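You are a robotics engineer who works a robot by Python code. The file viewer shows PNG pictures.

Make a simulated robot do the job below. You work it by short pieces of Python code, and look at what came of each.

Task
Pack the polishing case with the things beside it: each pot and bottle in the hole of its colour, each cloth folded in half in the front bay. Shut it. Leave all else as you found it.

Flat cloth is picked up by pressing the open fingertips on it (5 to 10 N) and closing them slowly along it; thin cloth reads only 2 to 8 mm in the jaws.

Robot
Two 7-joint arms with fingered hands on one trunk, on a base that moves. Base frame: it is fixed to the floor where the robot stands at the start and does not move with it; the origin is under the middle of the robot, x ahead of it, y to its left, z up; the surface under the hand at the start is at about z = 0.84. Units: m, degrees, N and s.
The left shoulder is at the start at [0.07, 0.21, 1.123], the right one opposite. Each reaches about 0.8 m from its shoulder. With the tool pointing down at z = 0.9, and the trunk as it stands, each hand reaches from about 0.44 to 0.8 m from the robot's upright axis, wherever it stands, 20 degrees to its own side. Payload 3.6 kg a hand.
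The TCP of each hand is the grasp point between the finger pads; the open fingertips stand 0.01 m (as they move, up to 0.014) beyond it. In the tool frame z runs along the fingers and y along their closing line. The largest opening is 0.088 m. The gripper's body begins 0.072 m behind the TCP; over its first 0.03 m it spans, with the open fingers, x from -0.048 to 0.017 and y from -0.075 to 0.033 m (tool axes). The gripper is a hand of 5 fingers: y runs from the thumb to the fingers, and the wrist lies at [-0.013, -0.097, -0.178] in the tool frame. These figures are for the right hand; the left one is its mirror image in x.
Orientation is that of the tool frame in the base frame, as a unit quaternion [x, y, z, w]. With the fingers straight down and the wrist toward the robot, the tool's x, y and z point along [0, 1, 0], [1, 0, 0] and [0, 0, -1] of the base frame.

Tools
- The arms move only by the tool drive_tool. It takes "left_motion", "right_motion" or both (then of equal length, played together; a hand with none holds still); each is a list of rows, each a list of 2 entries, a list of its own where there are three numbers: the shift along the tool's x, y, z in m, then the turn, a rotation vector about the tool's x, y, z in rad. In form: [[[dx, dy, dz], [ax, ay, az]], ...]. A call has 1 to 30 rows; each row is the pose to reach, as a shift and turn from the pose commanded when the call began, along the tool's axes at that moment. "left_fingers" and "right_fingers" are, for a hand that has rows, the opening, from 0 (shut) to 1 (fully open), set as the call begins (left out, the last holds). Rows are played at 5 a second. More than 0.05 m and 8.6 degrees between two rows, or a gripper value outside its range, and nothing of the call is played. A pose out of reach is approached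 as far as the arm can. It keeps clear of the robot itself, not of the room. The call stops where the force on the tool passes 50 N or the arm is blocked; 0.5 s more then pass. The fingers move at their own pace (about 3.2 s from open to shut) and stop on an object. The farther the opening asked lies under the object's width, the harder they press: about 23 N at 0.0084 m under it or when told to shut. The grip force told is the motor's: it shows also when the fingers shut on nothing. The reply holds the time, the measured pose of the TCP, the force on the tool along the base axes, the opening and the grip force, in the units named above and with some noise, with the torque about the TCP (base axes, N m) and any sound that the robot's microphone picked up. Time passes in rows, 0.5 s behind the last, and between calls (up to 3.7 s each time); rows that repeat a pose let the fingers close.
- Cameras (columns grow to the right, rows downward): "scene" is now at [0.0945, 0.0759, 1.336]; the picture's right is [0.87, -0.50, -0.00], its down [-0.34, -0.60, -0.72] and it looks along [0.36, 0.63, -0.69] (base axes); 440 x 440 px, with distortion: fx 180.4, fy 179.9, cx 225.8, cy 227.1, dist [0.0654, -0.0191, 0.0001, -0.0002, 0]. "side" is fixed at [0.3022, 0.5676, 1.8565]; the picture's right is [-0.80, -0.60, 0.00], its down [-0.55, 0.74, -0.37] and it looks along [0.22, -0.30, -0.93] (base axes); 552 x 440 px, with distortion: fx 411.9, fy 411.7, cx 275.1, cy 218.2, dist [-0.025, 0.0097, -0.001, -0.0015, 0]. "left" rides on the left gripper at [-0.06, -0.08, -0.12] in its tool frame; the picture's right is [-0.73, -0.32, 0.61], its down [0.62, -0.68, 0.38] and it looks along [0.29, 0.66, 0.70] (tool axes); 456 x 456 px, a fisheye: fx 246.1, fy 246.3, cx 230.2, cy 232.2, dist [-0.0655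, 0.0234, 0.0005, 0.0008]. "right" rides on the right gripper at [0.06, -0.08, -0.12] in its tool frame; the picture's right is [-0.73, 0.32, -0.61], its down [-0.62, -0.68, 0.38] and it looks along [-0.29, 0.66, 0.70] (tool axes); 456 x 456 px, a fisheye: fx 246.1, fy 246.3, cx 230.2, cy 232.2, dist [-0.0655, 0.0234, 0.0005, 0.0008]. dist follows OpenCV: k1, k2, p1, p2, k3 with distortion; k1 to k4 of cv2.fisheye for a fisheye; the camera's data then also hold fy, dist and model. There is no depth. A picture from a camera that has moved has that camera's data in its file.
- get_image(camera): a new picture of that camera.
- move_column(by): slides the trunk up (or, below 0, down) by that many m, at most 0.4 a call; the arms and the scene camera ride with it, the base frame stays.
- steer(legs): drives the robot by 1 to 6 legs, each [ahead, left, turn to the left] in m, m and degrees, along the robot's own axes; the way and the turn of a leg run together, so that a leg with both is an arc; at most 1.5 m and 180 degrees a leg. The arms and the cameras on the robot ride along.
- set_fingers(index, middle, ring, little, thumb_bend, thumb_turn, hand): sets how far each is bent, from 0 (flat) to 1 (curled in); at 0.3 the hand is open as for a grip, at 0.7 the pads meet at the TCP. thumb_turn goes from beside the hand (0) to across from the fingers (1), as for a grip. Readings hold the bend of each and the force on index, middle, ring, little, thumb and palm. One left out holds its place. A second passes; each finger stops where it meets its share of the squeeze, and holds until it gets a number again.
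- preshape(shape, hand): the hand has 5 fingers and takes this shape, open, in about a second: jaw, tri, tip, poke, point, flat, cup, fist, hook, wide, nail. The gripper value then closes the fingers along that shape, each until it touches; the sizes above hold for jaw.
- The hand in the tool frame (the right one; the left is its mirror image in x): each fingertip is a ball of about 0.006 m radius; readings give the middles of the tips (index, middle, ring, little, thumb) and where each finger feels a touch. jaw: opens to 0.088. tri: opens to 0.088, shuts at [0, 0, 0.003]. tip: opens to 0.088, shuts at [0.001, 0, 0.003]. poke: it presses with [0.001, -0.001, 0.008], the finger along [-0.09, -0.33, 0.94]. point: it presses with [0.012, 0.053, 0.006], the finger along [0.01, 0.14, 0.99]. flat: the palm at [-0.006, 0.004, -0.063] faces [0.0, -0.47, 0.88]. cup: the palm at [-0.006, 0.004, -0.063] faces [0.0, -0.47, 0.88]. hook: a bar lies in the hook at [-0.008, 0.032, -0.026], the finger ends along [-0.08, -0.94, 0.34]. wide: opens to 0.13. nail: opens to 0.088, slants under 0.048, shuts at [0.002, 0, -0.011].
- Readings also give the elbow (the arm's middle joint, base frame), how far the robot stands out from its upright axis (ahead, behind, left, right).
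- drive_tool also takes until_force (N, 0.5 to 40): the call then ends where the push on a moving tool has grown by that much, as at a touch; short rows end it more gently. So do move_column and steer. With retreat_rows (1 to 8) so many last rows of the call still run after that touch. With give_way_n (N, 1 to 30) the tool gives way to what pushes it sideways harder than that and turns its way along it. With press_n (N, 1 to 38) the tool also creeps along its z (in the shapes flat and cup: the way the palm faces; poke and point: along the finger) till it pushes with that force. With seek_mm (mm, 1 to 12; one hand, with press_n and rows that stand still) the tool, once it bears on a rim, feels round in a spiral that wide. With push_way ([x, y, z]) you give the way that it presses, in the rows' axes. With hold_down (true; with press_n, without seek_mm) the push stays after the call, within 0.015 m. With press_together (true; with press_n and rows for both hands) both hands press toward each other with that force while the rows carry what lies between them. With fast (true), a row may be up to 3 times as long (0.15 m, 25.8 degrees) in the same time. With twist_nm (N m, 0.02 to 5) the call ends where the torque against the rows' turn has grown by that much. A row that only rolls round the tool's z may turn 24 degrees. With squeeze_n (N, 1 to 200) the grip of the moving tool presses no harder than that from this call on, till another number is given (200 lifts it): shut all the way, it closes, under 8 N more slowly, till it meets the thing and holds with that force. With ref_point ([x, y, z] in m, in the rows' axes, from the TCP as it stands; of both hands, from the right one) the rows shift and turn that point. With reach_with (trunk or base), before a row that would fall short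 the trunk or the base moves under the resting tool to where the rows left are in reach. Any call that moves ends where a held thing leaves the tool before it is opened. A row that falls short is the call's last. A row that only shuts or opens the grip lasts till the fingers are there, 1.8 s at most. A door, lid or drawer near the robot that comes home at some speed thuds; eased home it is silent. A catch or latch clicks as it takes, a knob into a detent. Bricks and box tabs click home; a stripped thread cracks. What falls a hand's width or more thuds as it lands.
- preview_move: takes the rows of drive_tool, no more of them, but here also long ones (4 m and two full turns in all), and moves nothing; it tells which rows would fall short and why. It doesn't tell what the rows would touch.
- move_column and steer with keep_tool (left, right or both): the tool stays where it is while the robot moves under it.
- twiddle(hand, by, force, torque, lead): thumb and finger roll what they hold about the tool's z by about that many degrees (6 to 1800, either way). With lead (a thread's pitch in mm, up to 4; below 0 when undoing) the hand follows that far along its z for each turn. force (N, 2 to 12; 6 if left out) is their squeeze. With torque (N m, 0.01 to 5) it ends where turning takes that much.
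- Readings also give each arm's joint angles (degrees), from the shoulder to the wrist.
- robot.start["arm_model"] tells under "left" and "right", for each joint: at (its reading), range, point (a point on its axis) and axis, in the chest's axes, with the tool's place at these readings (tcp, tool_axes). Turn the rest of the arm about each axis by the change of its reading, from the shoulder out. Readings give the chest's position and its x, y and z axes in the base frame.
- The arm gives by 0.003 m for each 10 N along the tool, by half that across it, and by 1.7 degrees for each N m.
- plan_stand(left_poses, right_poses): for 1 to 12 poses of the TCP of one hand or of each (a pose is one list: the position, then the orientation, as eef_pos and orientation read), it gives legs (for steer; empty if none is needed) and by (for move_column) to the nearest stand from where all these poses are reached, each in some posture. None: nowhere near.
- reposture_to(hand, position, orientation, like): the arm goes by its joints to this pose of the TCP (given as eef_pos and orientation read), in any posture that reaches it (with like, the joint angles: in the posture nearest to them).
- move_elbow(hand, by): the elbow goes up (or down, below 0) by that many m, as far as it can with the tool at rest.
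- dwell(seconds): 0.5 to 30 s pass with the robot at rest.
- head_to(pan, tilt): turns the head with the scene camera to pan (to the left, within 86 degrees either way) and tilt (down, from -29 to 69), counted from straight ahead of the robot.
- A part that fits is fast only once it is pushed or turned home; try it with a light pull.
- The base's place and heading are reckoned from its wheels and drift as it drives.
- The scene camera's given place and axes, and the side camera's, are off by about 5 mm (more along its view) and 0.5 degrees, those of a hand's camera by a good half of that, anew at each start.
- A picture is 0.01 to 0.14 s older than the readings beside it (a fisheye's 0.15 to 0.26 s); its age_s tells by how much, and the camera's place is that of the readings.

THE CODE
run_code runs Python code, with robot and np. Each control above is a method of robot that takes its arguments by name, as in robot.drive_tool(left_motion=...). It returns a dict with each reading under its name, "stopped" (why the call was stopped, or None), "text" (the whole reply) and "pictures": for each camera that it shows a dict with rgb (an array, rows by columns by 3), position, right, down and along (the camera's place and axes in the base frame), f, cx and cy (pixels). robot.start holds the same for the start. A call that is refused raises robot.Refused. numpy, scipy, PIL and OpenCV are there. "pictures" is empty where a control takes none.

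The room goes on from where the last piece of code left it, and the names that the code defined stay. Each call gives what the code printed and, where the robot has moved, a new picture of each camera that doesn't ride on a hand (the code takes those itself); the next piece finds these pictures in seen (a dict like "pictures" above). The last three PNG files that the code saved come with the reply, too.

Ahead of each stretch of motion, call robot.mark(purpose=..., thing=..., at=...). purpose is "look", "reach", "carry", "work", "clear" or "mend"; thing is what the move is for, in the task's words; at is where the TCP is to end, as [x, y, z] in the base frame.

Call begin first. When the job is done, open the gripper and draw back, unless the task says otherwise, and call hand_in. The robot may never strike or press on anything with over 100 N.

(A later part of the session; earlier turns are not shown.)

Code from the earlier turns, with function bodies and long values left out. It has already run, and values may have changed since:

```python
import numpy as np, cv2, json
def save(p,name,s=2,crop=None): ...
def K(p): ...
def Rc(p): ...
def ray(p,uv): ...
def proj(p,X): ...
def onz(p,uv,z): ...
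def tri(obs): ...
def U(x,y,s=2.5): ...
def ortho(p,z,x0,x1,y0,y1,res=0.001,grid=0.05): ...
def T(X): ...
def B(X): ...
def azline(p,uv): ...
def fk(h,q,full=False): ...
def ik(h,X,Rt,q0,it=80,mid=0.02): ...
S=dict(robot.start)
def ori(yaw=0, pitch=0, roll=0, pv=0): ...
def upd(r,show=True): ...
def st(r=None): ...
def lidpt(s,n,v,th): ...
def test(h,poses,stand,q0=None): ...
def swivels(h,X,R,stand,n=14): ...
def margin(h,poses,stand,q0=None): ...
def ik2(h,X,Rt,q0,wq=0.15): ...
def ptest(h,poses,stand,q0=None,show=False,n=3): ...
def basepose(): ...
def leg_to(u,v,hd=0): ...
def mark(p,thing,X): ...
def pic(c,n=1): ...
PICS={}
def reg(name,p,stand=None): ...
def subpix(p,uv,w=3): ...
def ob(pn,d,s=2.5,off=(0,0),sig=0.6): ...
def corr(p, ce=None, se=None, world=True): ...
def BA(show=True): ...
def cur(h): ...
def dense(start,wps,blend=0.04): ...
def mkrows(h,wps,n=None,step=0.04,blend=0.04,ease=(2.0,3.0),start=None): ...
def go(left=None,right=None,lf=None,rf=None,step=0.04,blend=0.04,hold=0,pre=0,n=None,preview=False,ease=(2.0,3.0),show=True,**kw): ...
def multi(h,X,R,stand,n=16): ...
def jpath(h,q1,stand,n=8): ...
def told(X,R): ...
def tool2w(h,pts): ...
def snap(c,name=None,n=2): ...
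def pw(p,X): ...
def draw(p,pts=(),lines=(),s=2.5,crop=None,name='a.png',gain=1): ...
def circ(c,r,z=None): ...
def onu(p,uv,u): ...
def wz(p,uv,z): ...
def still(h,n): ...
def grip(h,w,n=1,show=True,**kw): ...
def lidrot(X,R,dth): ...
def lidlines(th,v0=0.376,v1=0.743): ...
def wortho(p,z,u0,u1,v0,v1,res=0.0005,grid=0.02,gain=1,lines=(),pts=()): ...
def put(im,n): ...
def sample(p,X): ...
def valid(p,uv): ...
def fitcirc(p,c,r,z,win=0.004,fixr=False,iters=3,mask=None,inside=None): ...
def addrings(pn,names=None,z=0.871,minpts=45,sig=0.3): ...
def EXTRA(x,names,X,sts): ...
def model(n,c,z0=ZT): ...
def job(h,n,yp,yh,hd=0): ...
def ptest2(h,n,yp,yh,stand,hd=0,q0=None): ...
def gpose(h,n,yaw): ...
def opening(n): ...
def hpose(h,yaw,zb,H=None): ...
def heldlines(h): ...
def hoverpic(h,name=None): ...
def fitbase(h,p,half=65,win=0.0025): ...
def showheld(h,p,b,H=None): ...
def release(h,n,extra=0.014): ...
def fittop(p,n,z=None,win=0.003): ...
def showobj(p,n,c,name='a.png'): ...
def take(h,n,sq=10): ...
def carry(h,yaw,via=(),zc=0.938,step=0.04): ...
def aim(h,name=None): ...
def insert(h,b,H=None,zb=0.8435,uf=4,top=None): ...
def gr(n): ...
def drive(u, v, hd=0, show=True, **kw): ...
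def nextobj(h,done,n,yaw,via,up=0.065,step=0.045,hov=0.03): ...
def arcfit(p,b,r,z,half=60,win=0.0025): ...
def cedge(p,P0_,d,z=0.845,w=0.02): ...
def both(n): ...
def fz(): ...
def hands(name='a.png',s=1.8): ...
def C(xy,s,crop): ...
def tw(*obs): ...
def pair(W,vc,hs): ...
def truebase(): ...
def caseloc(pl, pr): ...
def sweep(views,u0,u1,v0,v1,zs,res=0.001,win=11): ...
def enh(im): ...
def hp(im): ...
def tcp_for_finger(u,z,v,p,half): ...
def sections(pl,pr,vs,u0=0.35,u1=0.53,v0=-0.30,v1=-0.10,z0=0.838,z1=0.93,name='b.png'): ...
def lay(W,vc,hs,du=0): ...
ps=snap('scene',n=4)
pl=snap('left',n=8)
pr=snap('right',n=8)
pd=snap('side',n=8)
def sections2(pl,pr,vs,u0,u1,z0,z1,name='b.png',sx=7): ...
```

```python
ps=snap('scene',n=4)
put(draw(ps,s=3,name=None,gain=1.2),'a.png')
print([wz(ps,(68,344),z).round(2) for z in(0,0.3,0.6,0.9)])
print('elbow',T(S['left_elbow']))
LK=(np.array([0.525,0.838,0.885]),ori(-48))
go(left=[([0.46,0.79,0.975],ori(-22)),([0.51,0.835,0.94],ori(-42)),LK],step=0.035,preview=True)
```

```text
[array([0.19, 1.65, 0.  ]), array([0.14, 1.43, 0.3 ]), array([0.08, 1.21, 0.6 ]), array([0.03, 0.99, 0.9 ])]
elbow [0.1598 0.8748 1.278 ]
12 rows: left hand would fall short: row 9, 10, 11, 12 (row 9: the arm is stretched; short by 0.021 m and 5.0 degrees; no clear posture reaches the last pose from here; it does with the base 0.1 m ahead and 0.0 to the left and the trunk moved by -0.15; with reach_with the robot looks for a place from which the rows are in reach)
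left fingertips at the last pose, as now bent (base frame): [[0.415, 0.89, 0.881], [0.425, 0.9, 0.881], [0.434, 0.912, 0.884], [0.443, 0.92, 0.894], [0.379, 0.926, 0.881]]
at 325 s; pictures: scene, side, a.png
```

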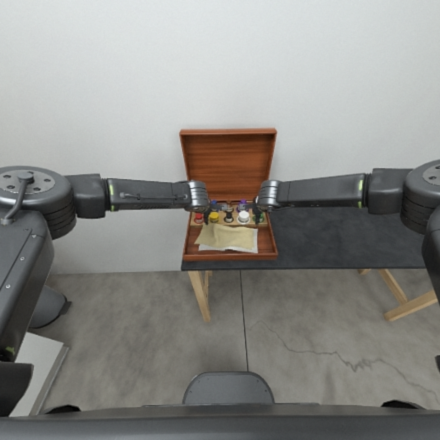

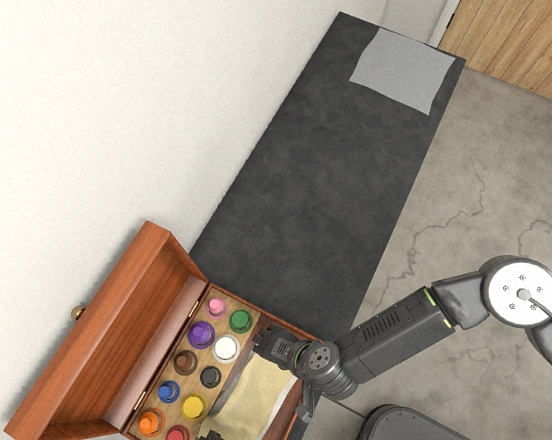

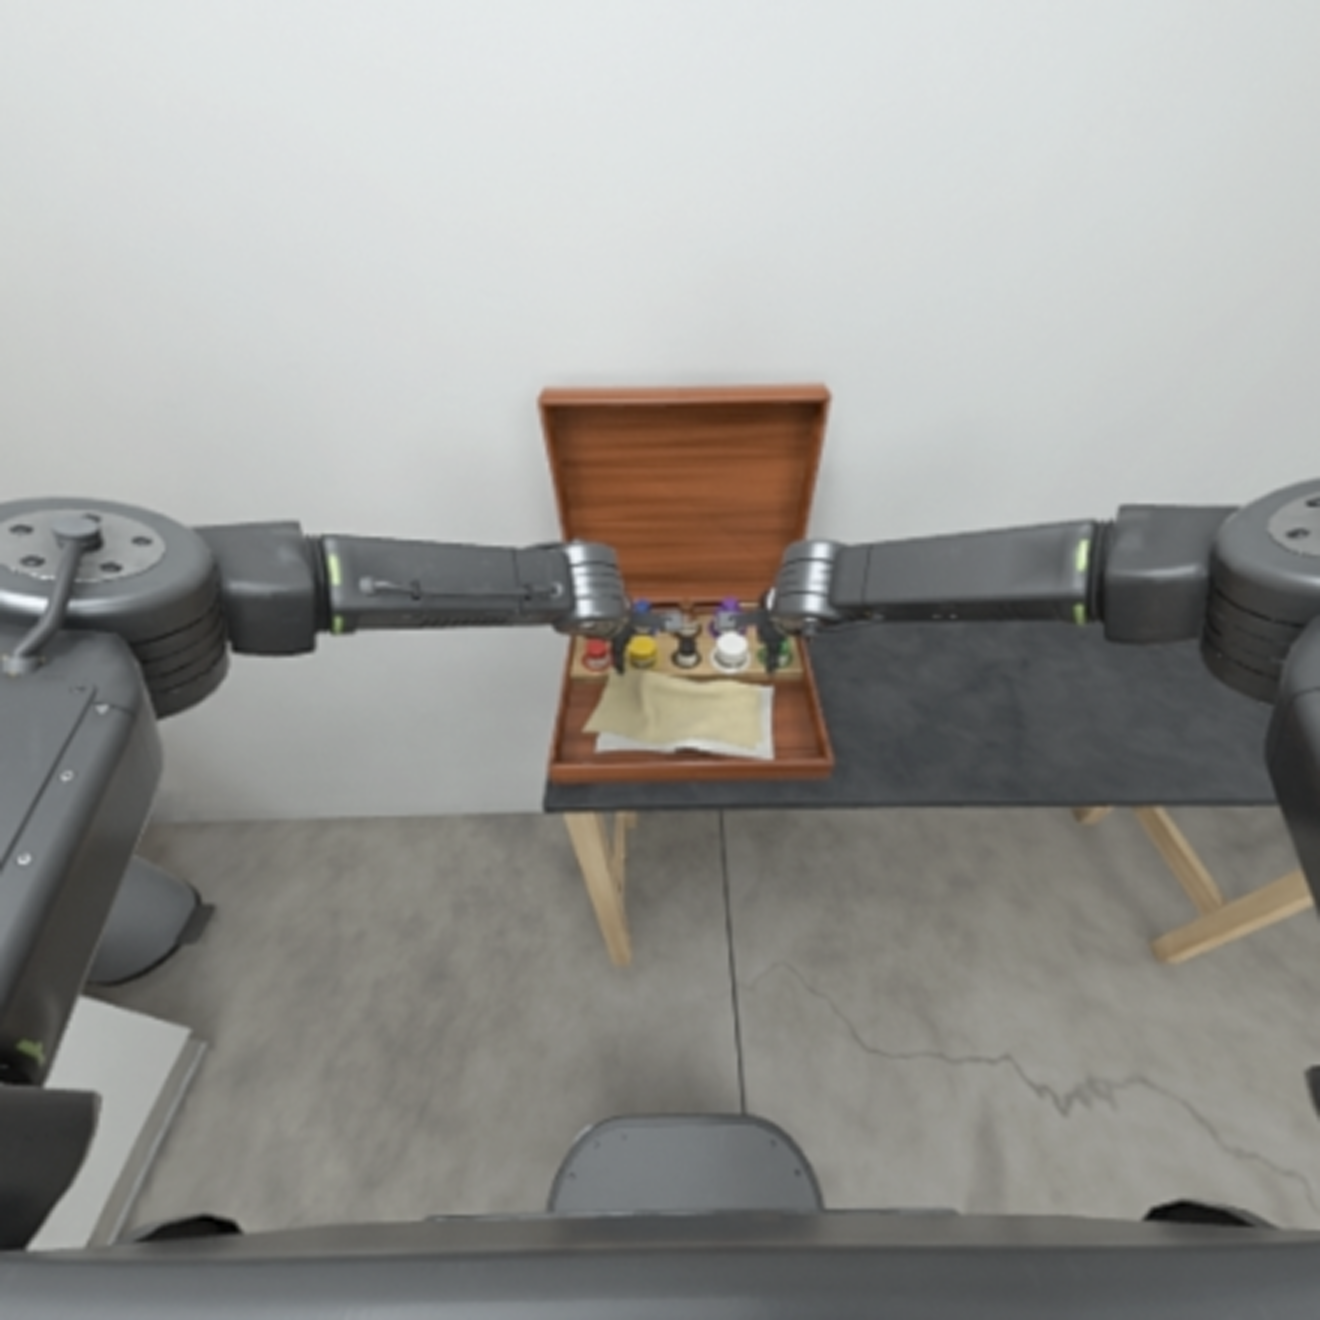

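```python
tgt=np.array([0.455,0.69,0.862]); camo=np.array([-0.06,-0.08,-0.12]); ax=np.array([0.29,0.66,0.70])
for yaw,pitch,roll in[(-35,10,0),(-40,15,0),(-30,10,-15),(-30,10,15),(-45,20,0),(-55,25,0),(-20,10,-25),(-20,10,25)]:
    R=ori(yaw,pitch,roll); cam=np.array([0.40,0.85,0.99]); X=cam-R@camo
    d=(tgt-cam)/np.linalg.norm(tgt-cam); dt=R.T@d
    tip=X+R@[0,0.035,0.008]
    import io,contextlib
    with contextlib.redirect_stdout(io.StringIO()) as f: r=go(left=[([0.44,0.78,0.98],ori(yaw/2,pitch/2,roll/2)),(X,R)],step=0.035,preview=True)
    print((yaw,pitch,roll),X.round(3),'tip',tip.round(3),'off-axis',np.degrees(np.arccos(dt@ax)).round(0),'px',(230+246*np.arccos(dt@ax)*np.array([dt@[-0.73,-0.32,0.61],dt@[0.62,-0.68,0.38]])/np.sqrt(1-(dt@ax)**2)).round(0),r['text'].split('\n')[0][:110])
```

```text
(-35, 10, 0) [0.516 0.842 0.886] tip [0.545 0.821 0.884] off-axis 45.0 px [395. 125.] left hand would fall short: row 10, 11 (row 10: the arm is stretched; short by 0.016 m and 2.0 degrees; the la
(-40, 15, 0) [0.522 0.826 0.895] tip [0.549 0.803 0.896] off-axis 42.0 px [392. 147.] left hand would fall short: row 9, 10 (row 9: the arm is stretched; short by 0.017 m and 3.0 degrees; the last
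(-30, 10, -15) [0.501 0.822 0.874] tip [0.531 0.803 0.873] off-axis 37.0 px [382. 170.] left hand would fall short: row 8, 9, 10 (row 8: the arm is stretched; short by 0.009 m and 1.0 degrees; the l
(-30, 10, 15) [0.528 0.879 0.905] tip [0.56  0.863 0.904] off-axis 60.0 px [430.  66.] every row is in reach
(-45, 20, 0) [0.525 0.81  0.905] tip [0.55  0.785 0.909] off-axis 39.0 px [390. 170.] left hand would fall short: row 9, 10, 11 (row 9: the arm is stretched; short by 0.006 m and 1.0 degrees; the 
(-55, 25, 0) [0.52  0.783 0.915] tip [0.54  0.755 0.923] off-axis 33.0 px [374. 203.] left hand would fall short: row 11, 12, 13 (row 11: the arm is stretched; short by 0.013 m and 4.0 degrees; th
(-20, 10, -25) [0.497 0.819 0.872] tip [0.53  0.803 0.871] off-axis 38.0 px [392. 203.] left hand would fall short: row 8, 9, 10 (row 8: the arm is stretched; short by 0.006 m and 1.0 degrees; the l
(-20, 10, 25) [0.524 0.917 0.922] tip [0.558 0.908 0.921] off-axis 75.0 px [468.  11.] every row is in reach
at 325 s; pictures: scene, side
```

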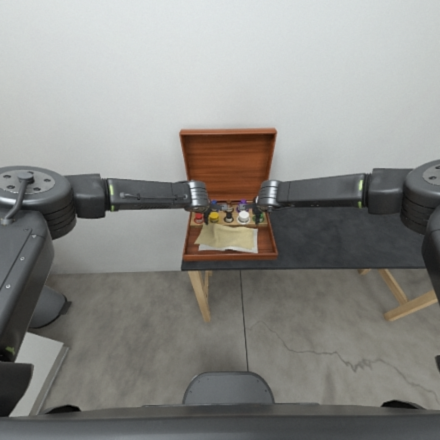

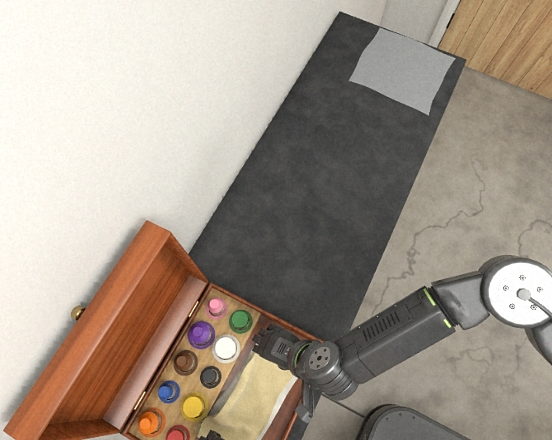

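```python
R=ori(-40,20,-5); X=np.array([0.378,0.85,0.995])-R@camo; print(X,X+R@[0,0.035,0.008],X+R@[0,0.06,-0.03])
WL=[([0.44,0.77,0.985],ori(-20,10,-2)),(X,R)]
r=go(left=WL,step=0.035,preview=True)
if 'every row' in r['text']:
    mark('look','yellow cloth',X)
    go(left=WL,step=0.035)
    pl=snap('left',n=8); put(draw(pl,s=2,name=None),'a.png'); put(enh(draw(pl,s=7,crop=(310,90,456,290),name=None)),'b.png')
```

```text
[0.5    0.812  0.9051] [0.5268 0.7886 0.9096] [0.537  0.7844 0.9537]
11 rows: left hand would fall short: row 10, 11 (row 10: the arm is stretched; short by 0.005 m and 1.0 degrees; the last pose is in reach with the trunk moved by -0.05 m; with reach_with the robot looks for a place from which the rows are in reach)
left fingertips at the last pose, as now bent (base frame): [[0.396, 0.863, 0.911], [0.405, 0.874, 0.91], [0.412, 0.887, 0.911], [0.418, 0.899, 0.921], [0.358, 0.892, 0.893]]
at 325 s; pictures: scene, side
```

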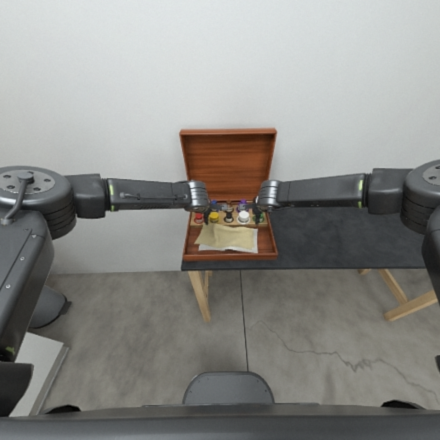

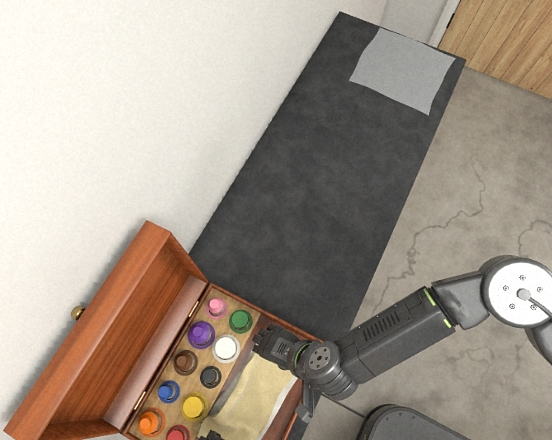

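```python
for cam,R in[((0.385,0.85,0.997),ori(-42,28,0)),((0.375,0.85,1.0),ori(-40,26,0)),((0.365,0.845,1.0),ori(-40,24,0))]:
    X=np.array(cam)-R@camo; WL=[([0.44,0.76,0.985],ori(-20,13,0)),(X,R)]
    r=go(left=WL,step=0.035,preview=True); print(X,X+R@[0,0.035,0.008],X+R@[0,0.06,-0.03])
    if 'every row' in r['text']:
        mark('look','yellow cloth',X)
        go(left=WL,step=0.035)
        pl=snap('left',n=8); put(draw(pl,s=2,name=None),'a.png'); put(enh(draw(pl,s=7,crop=(310,100,456,300),name=None)),'b.png')
        break
```

```text
11 rows: left hand would fall short: row 10, 11 (row 10: the arm is stretched; short by 0.005 m and 1.0 degrees; the last pose is in reach with the trunk moved by -0.05 m; with reach_with the robot looks for a place from which the rows are in reach)
left fingertips at the last pose, as now bent (base frame): [[0.415, 0.863, 0.937], [0.423, 0.875, 0.938], [0.43, 0.888, 0.94], [0.434, 0.9, 0.95], [0.38, 0.892, 0.913]]
[0.5195 0.8096 0.9286] [0.5453 0.7864 0.938 ] [0.5484 0.7836 0.9833]
11 rows: every row is in reach
left fingertips at the last pose, as now bent (base frame): [[0.404, 0.869, 0.935], [0.412, 0.88, 0.935], [0.419, 0.894, 0.938], [0.423, 0.905, 0.948], [0.368, 0.897, 0.913]]
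[0.5089 0.8159 0.9272] [0.5357 0.7935 0.9354] [0.5402 0.7897 0.9805]
t 328.4 stopped: None
  left [0.5103 0.8171 0.9256] z [ 0.33 -0.28 -0.9 ] y [ 0.69 -0.58  0.44] F [-1.5  0.   0.1] w 0.0384 g 0.1 q [  75   22 -136   23   39   41   73]
  right [0.4102 0.4608 0.9854] z [-0. -0. -1.] y [ 1. -0. -0.] F [ 0.3  0.1 -0.4] w 0.0387 g 0.2 q [  97   27 -119   87 -123   50 -100]
  >> left joints allow a turn about the tool's z of: [0.0, -130.0]
at 328 s; pictures: scene, side, a.png, b.png
```

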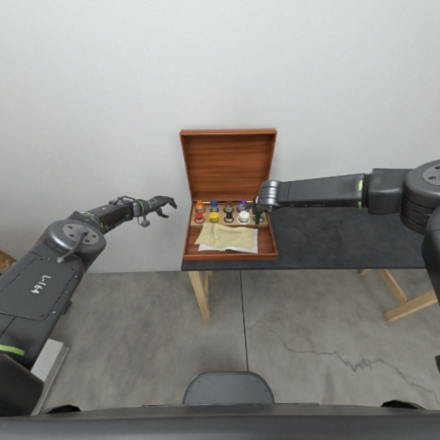

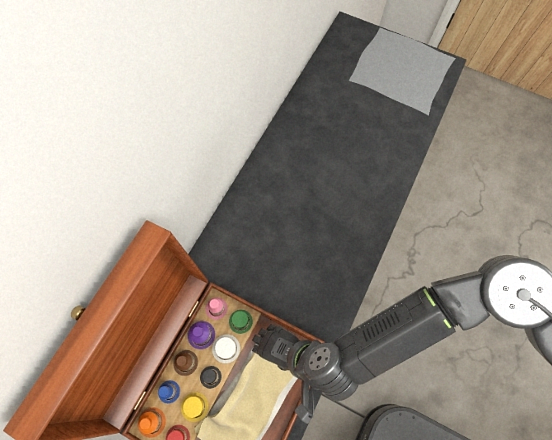

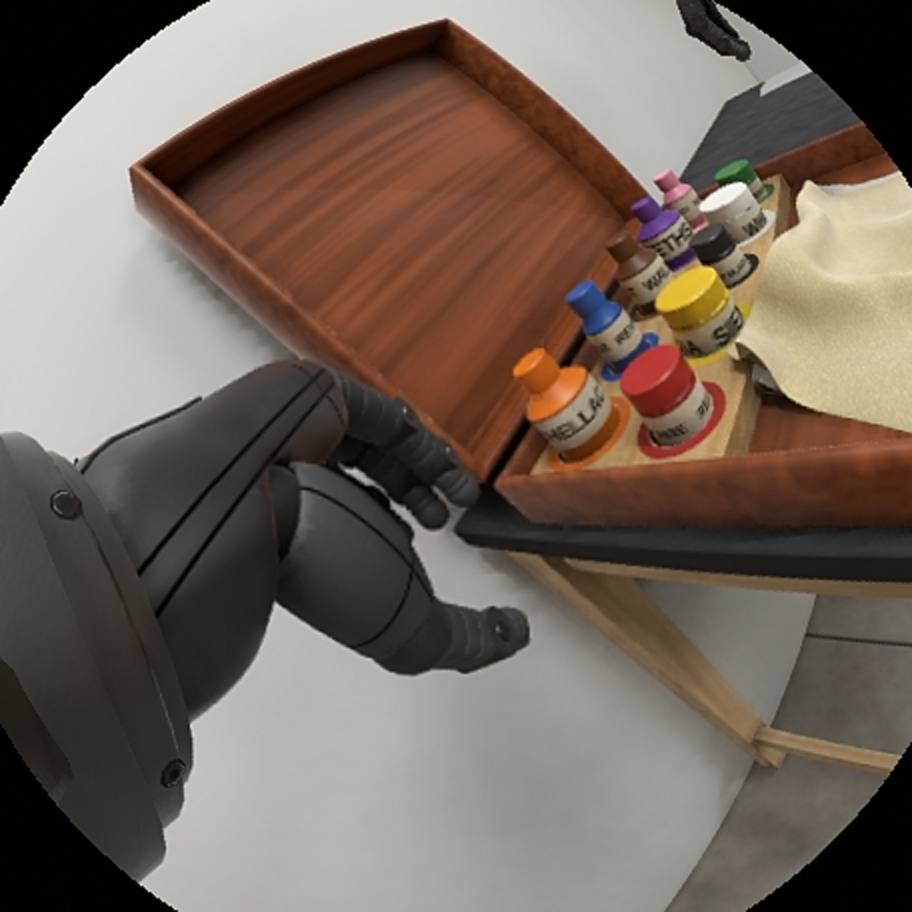

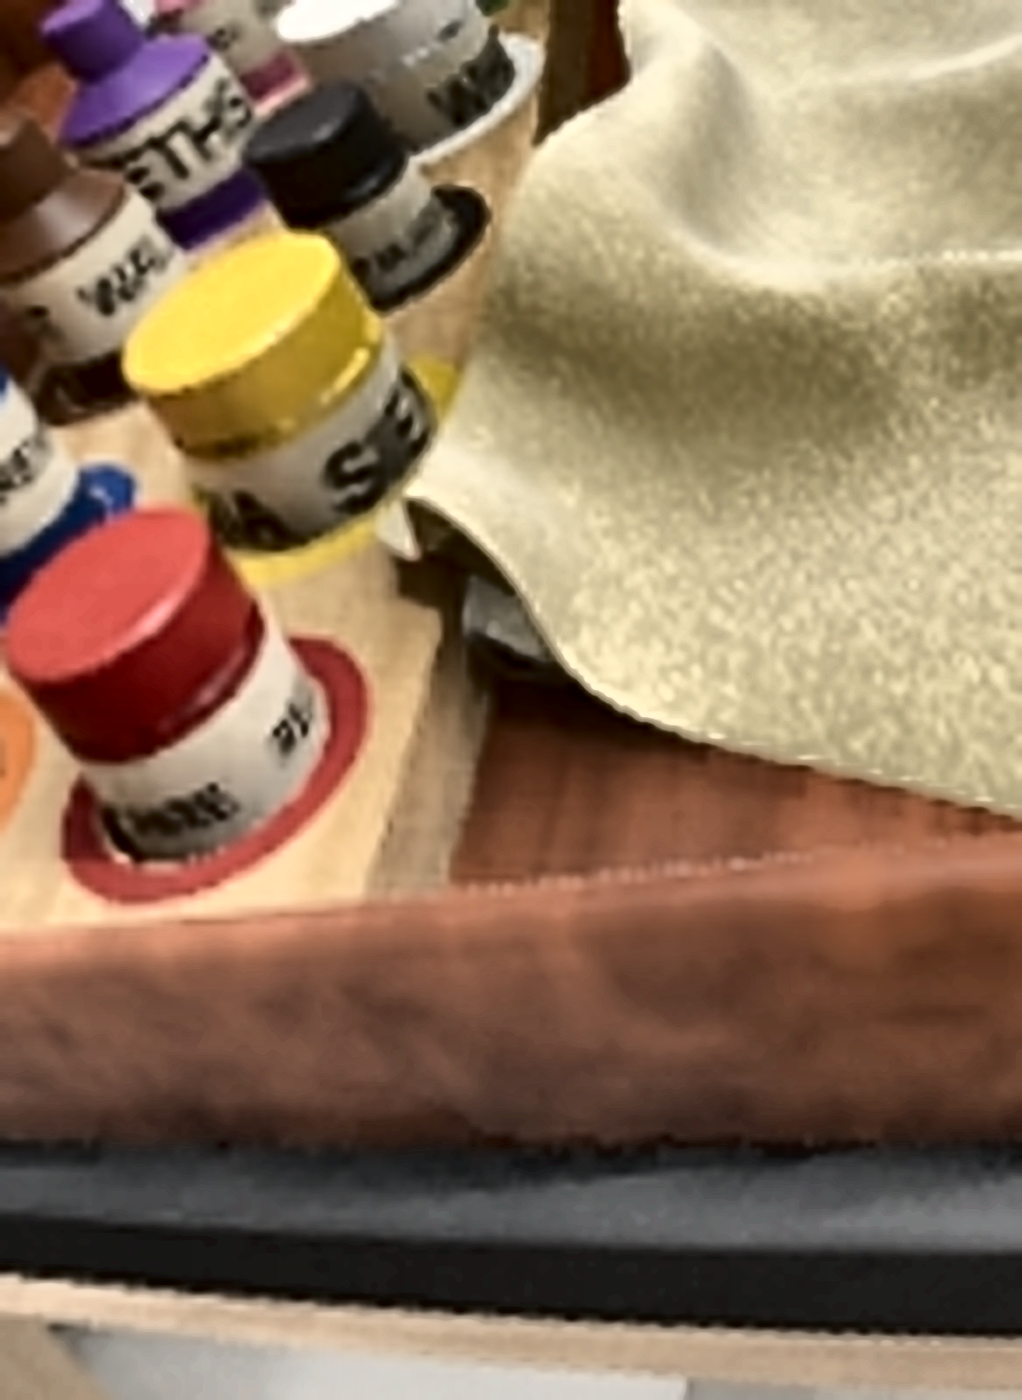

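```python
pl=snap('left',n=16); PICS['leftlook']=pl
cK=(355,155,410,210)
put(draw(pl,s=20,crop=cK,name=None,gain=1.8),'a.png')
pd=snap('side',n=12); put(enh(draw(pd,s=14,crop=(180,380,270,440),name=None)),'b.png')
```

```text
at 328 s; pictures: a.png, b.png
```

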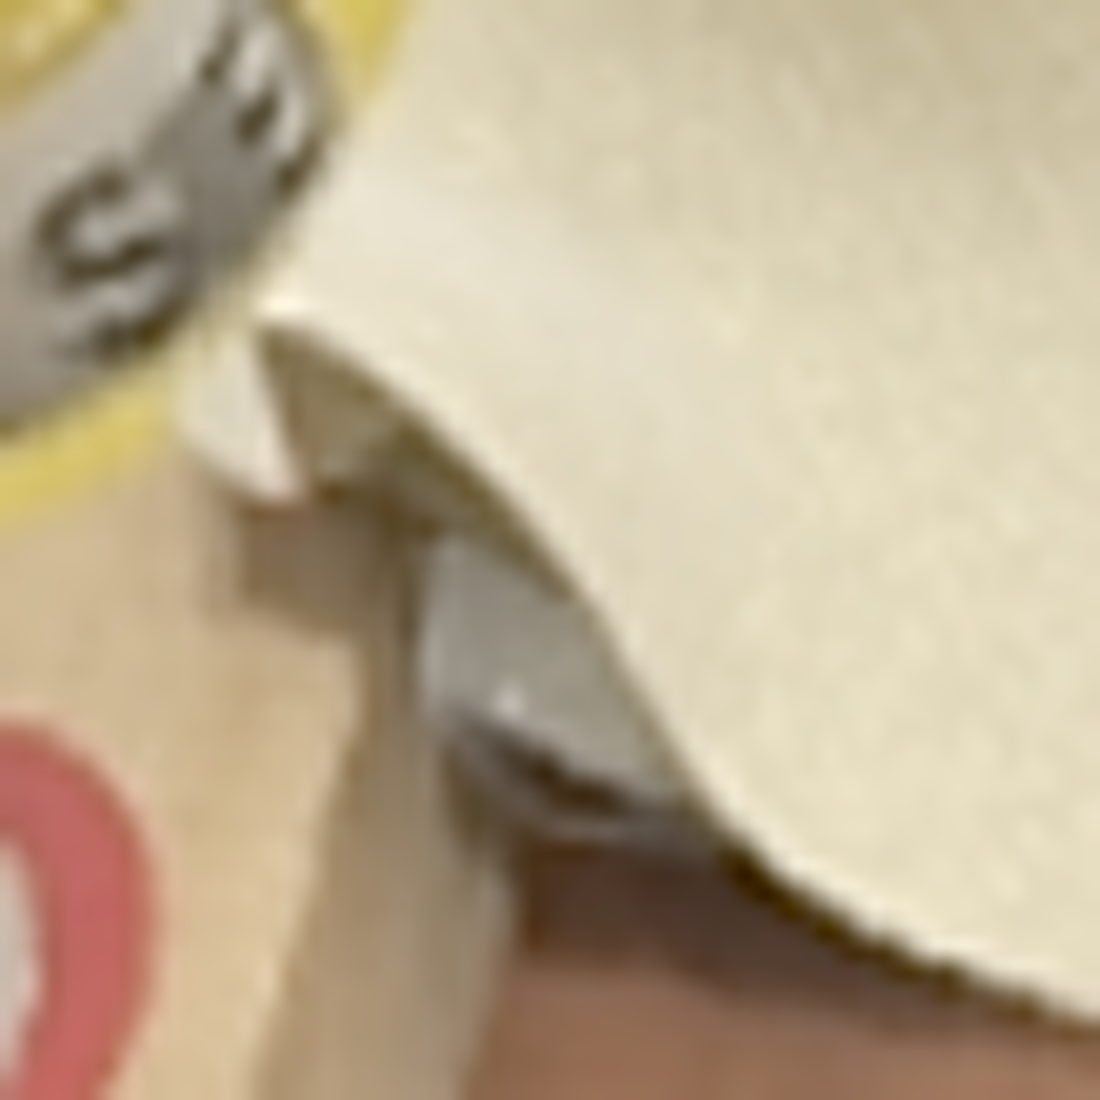

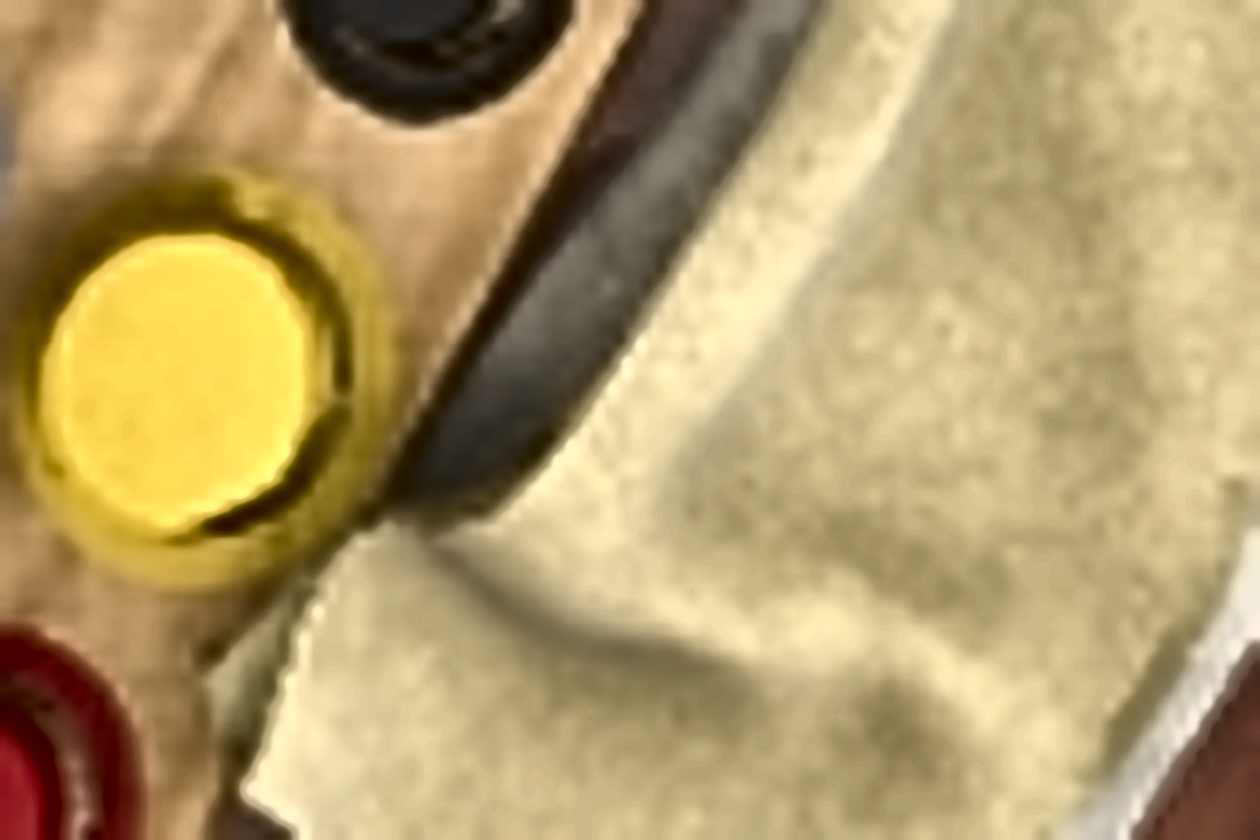

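```python
for nm,xy,zz in[('foldend',(262,320),(0.88,0.885)),('flap',(298,497),(0.872,0.877)),('low0',(330,485),(0.868,0.873)),('low1',(440,535),(0.864,0.87)),('low2',(570,600),(0.858,0.864)),('white top',(435,715),(0.86,0.865)),('white2',(690,800),(0.853,0.857)),('white low',(560,835),(0.849,0.851)),('top edge',(720,840),(0.857,0.86))]:
    print(nm,[wz(pl,C(xy,20,cK),z).round(3) for z in zz])
```

```text
foldend [array([0.486, 0.666, 0.88 ]), array([0.481, 0.674, 0.885])]
flap [array([0.487, 0.67 , 0.872]), array([0.483, 0.677, 0.877])]
low0 [array([0.488, 0.663, 0.868]), array([0.484, 0.671, 0.873])]
low1 [array([0.484, 0.664, 0.864]), array([0.479, 0.672, 0.87 ])]
low2 [array([0.479, 0.663, 0.858]), array([0.474, 0.671, 0.864])]
white top [array([0.484, 0.673, 0.86 ]), array([0.48 , 0.679, 0.865])]
white2 [array([0.472, 0.674, 0.853]), array([0.469, 0.679, 0.857])]
white low [array([0.482, 0.67 , 0.849]), array([0.481, 0.672, 0.851])]
top edge [array([0.467, 0.682, 0.857]), array([0.465, 0.686, 0.86 ])]
at 328 s; pictures: none, as the robot has not moved
```

```python
WL=[([0.41,0.79,0.935],ori(-22,27,0)),([0.322,0.70,0.918],ori(0,28,0))]
r=go(left=WL,step=0.035,preview=True)
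if 'every row' in r['text']:
    mark('look','yellow cloth',WL[-1][0])
    go(left=WL,step=0.035)
    pl=snap('left',n=12); PICS['leftfront']=pl; put(draw(pl,s=2,name=None),'a.png')
    c=pw(pl,[[0.37,0.64,0.856]])[0].astype(int); cK=(max(0,c[0]-90),max(0,c[1]-75),min(456,c[0]+90),c[1]+75); print(cK)
    put(enh(draw(pl,s=8,crop=cK,name=None)),'b.png')
```

```text
10 rows: every row is in reach
left fingertips at the last pose, as now bent (base frame): [[0.243, 0.739, 0.927], [0.242, 0.753, 0.928], [0.238, 0.767, 0.931], [0.233, 0.778, 0.94], [0.198, 0.736, 0.903]]
t 331.4 stopped: None
  left [0.3206 0.6982 0.9186] z [ 0.47  0.   -0.88] y [0.88 0.   0.47] F [0.  0.  1.5] w 0.0384 g 0.1 q [ 18  33 -49 111 -21 -60  65]
  right [0.4102 0.4605 0.9853] z [-0. -0. -1.] y [ 1. -0. -0.] F [0.5 0.4 0. ] w 0.0387 g 0.1 q [  96   27 -119   87 -123   50 -100]
  >> left joints allow a turn about the tool's z of: [80.0, -60.0]
Traceback (most recent call last):
  File "code118", line 7, in <module>
    c=pw(pl,[[0.37,0.64,0.856]])[0].astype(int); cK=(max(0,c[0]-90),max(0,c[1]-75),min(456,c[0]+90),c[1]+75); print(cK)
                                                           ~^^^
IndexError: invalid index to scalar variable.
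at 331 s; pictures: scene, side, a.png
```

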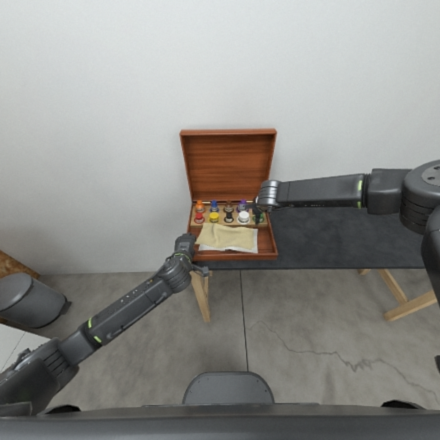

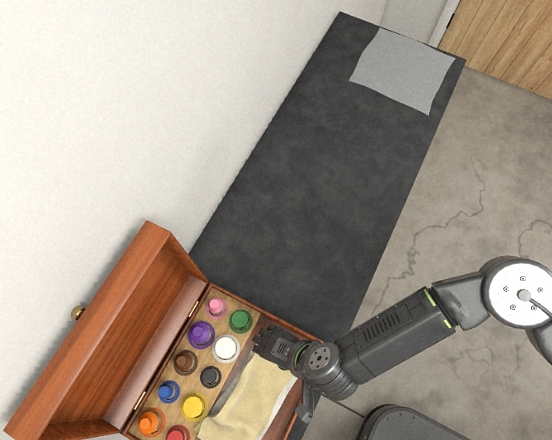

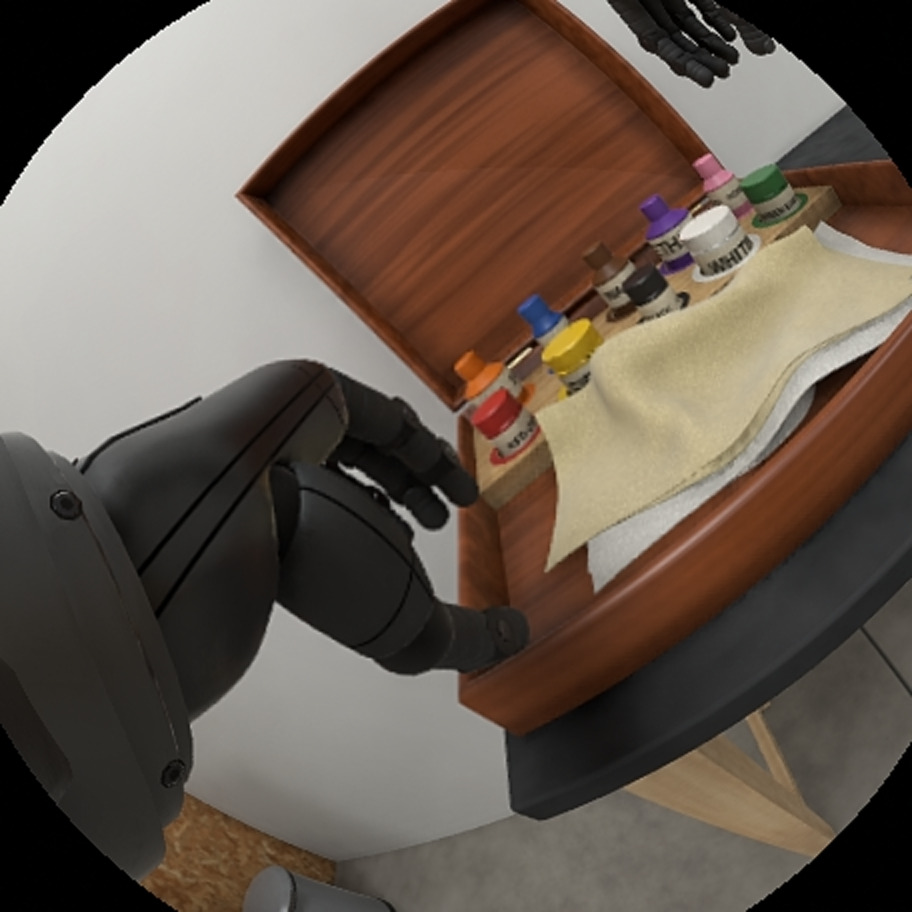

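```python
cK=(262,150,432,305)
put(enh(draw(pl,s=9,crop=cK,name=None)),'b.png')
```

```text
at 331 s; pictures: b.png
```

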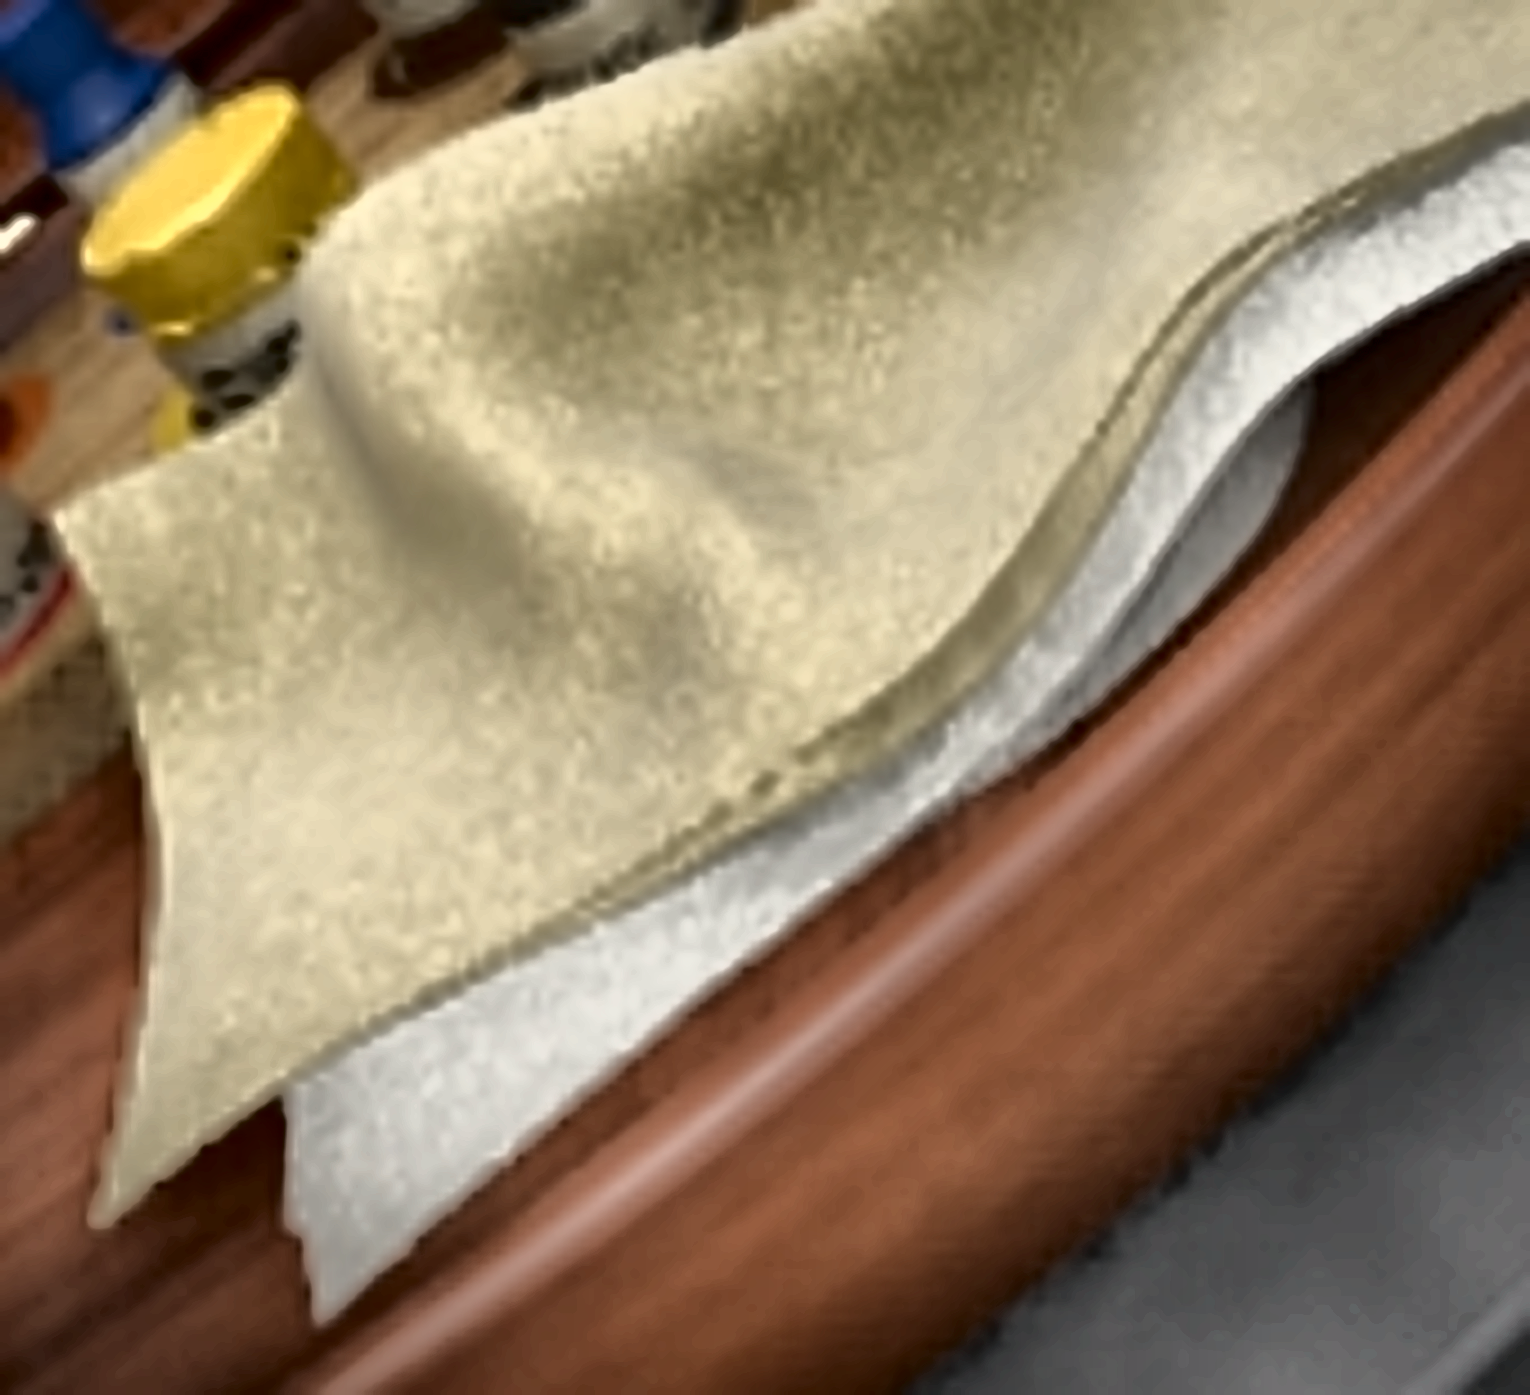

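```python
pd=snap('side',n=6)
print('door foot',[wz(pd,xy,0).round(2) for xy in[(470,68),(552,103)]],'frame',wz(pd,(440,45),0).round(2))
put(wortho(pd,0.844,0.28,0.64,-0.66,-0.32,res=0.0004),'a.png')
print('elbows',T(S['left_elbow']),T(S['right_elbow']),truebase(),S['stands out'] if 'stands out' in S else [k for k in S if 'stand' in k])
```

```text
door foot [array([ 0.16, -1.52,  0.  ]), array([-0.33, -1.5 ,  0.  ])] frame [ 0.37 -1.6   0.  ]
elbows [-0.033   0.9296  1.021 ] [0.1519 0.2432 1.289 ] [-0.2154  0.5753  0.1694] [0.68, 0.27, 0.43, 0.4]
at 331 s; pictures: a.png
```

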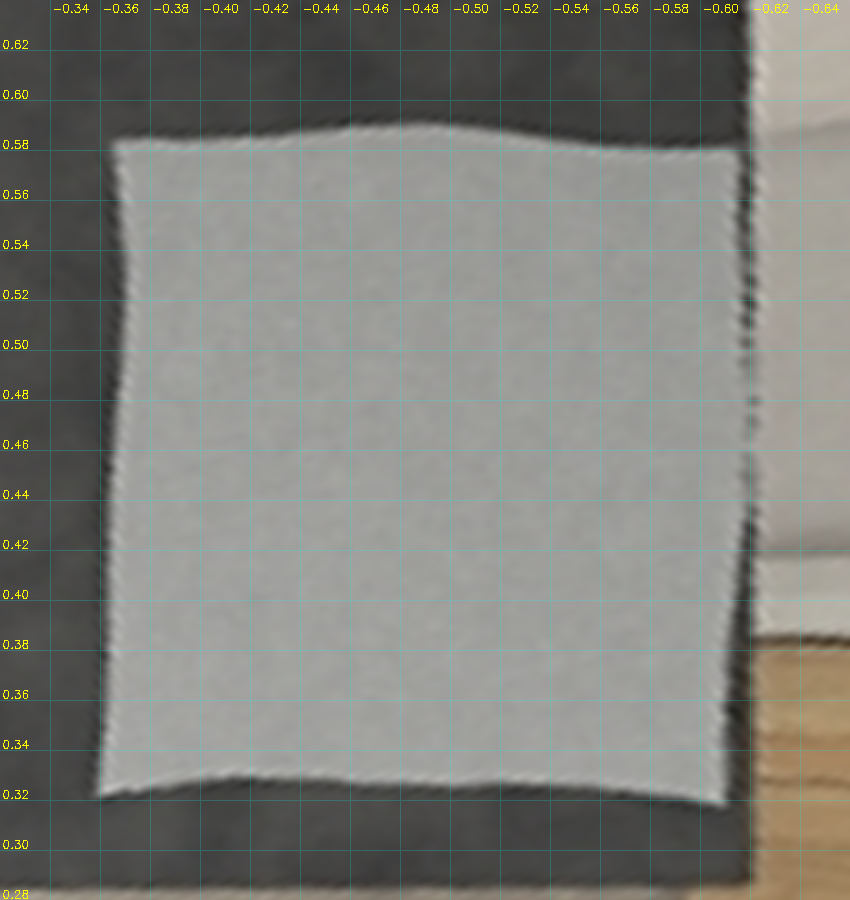

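```python
tb=truebase(); uh=tb[0]+0.592
WL=[([0.335,0.69,0.95],ori(0,18)),([uh,tb[1]+0.097,0.965],ori(0))]; WR=[([uh,tb[1]-0.097,0.965],ori(0))]
r=go(left=WL+[([uh,tb[1]+0.097,0.85],ori(0))],step=0.035,preview=True)
if 'every row' in r['text']:
    mark('reach','grey cloth',[0.452,-0.39,0.965])
    go(left=WL,right=WR,step=0.03,lf=0.68,rf=0.68,show=False)
    drive(-0.14,-0.487,0)
    pl,pr=hands('a.png')
    put(np.hstack([wortho(p,0.844,0.26,0.64,-0.66,-0.32,res=0.0005) for p in(pl,pr)]),'b.png')
```

```text
10 rows: every row is in reach
left fingertips at the last pose, as now bent (base frame): [[0.304, 0.722, 0.847], [0.303, 0.736, 0.847], [0.3, 0.751, 0.85], [0.3, 0.763, 0.86], [0.253, 0.719, 0.847]]
t 339.5 stopped: None
  left [ 0.458  -0.3716  0.9646] z [-0.  0. -1.] y [ 1.    0.01 -0.  ] F [0.1 0.6 0. ] w 0.0591 g 0.0 q [ 46  24 -50  94  22 -81  48]
  right [ 0.4582 -0.566   0.9647] z [-0. -0. -1.] y [ 1.  0. -0.] F [ 0.3 -0.6  0.3] w 0.0585 g 0.1 q [  95   27 -120   94 -130   54  -91]
[-0.1256 -0.4768  0.4   ]
at 339 s; pictures: scene, side, a.png, b.png
```

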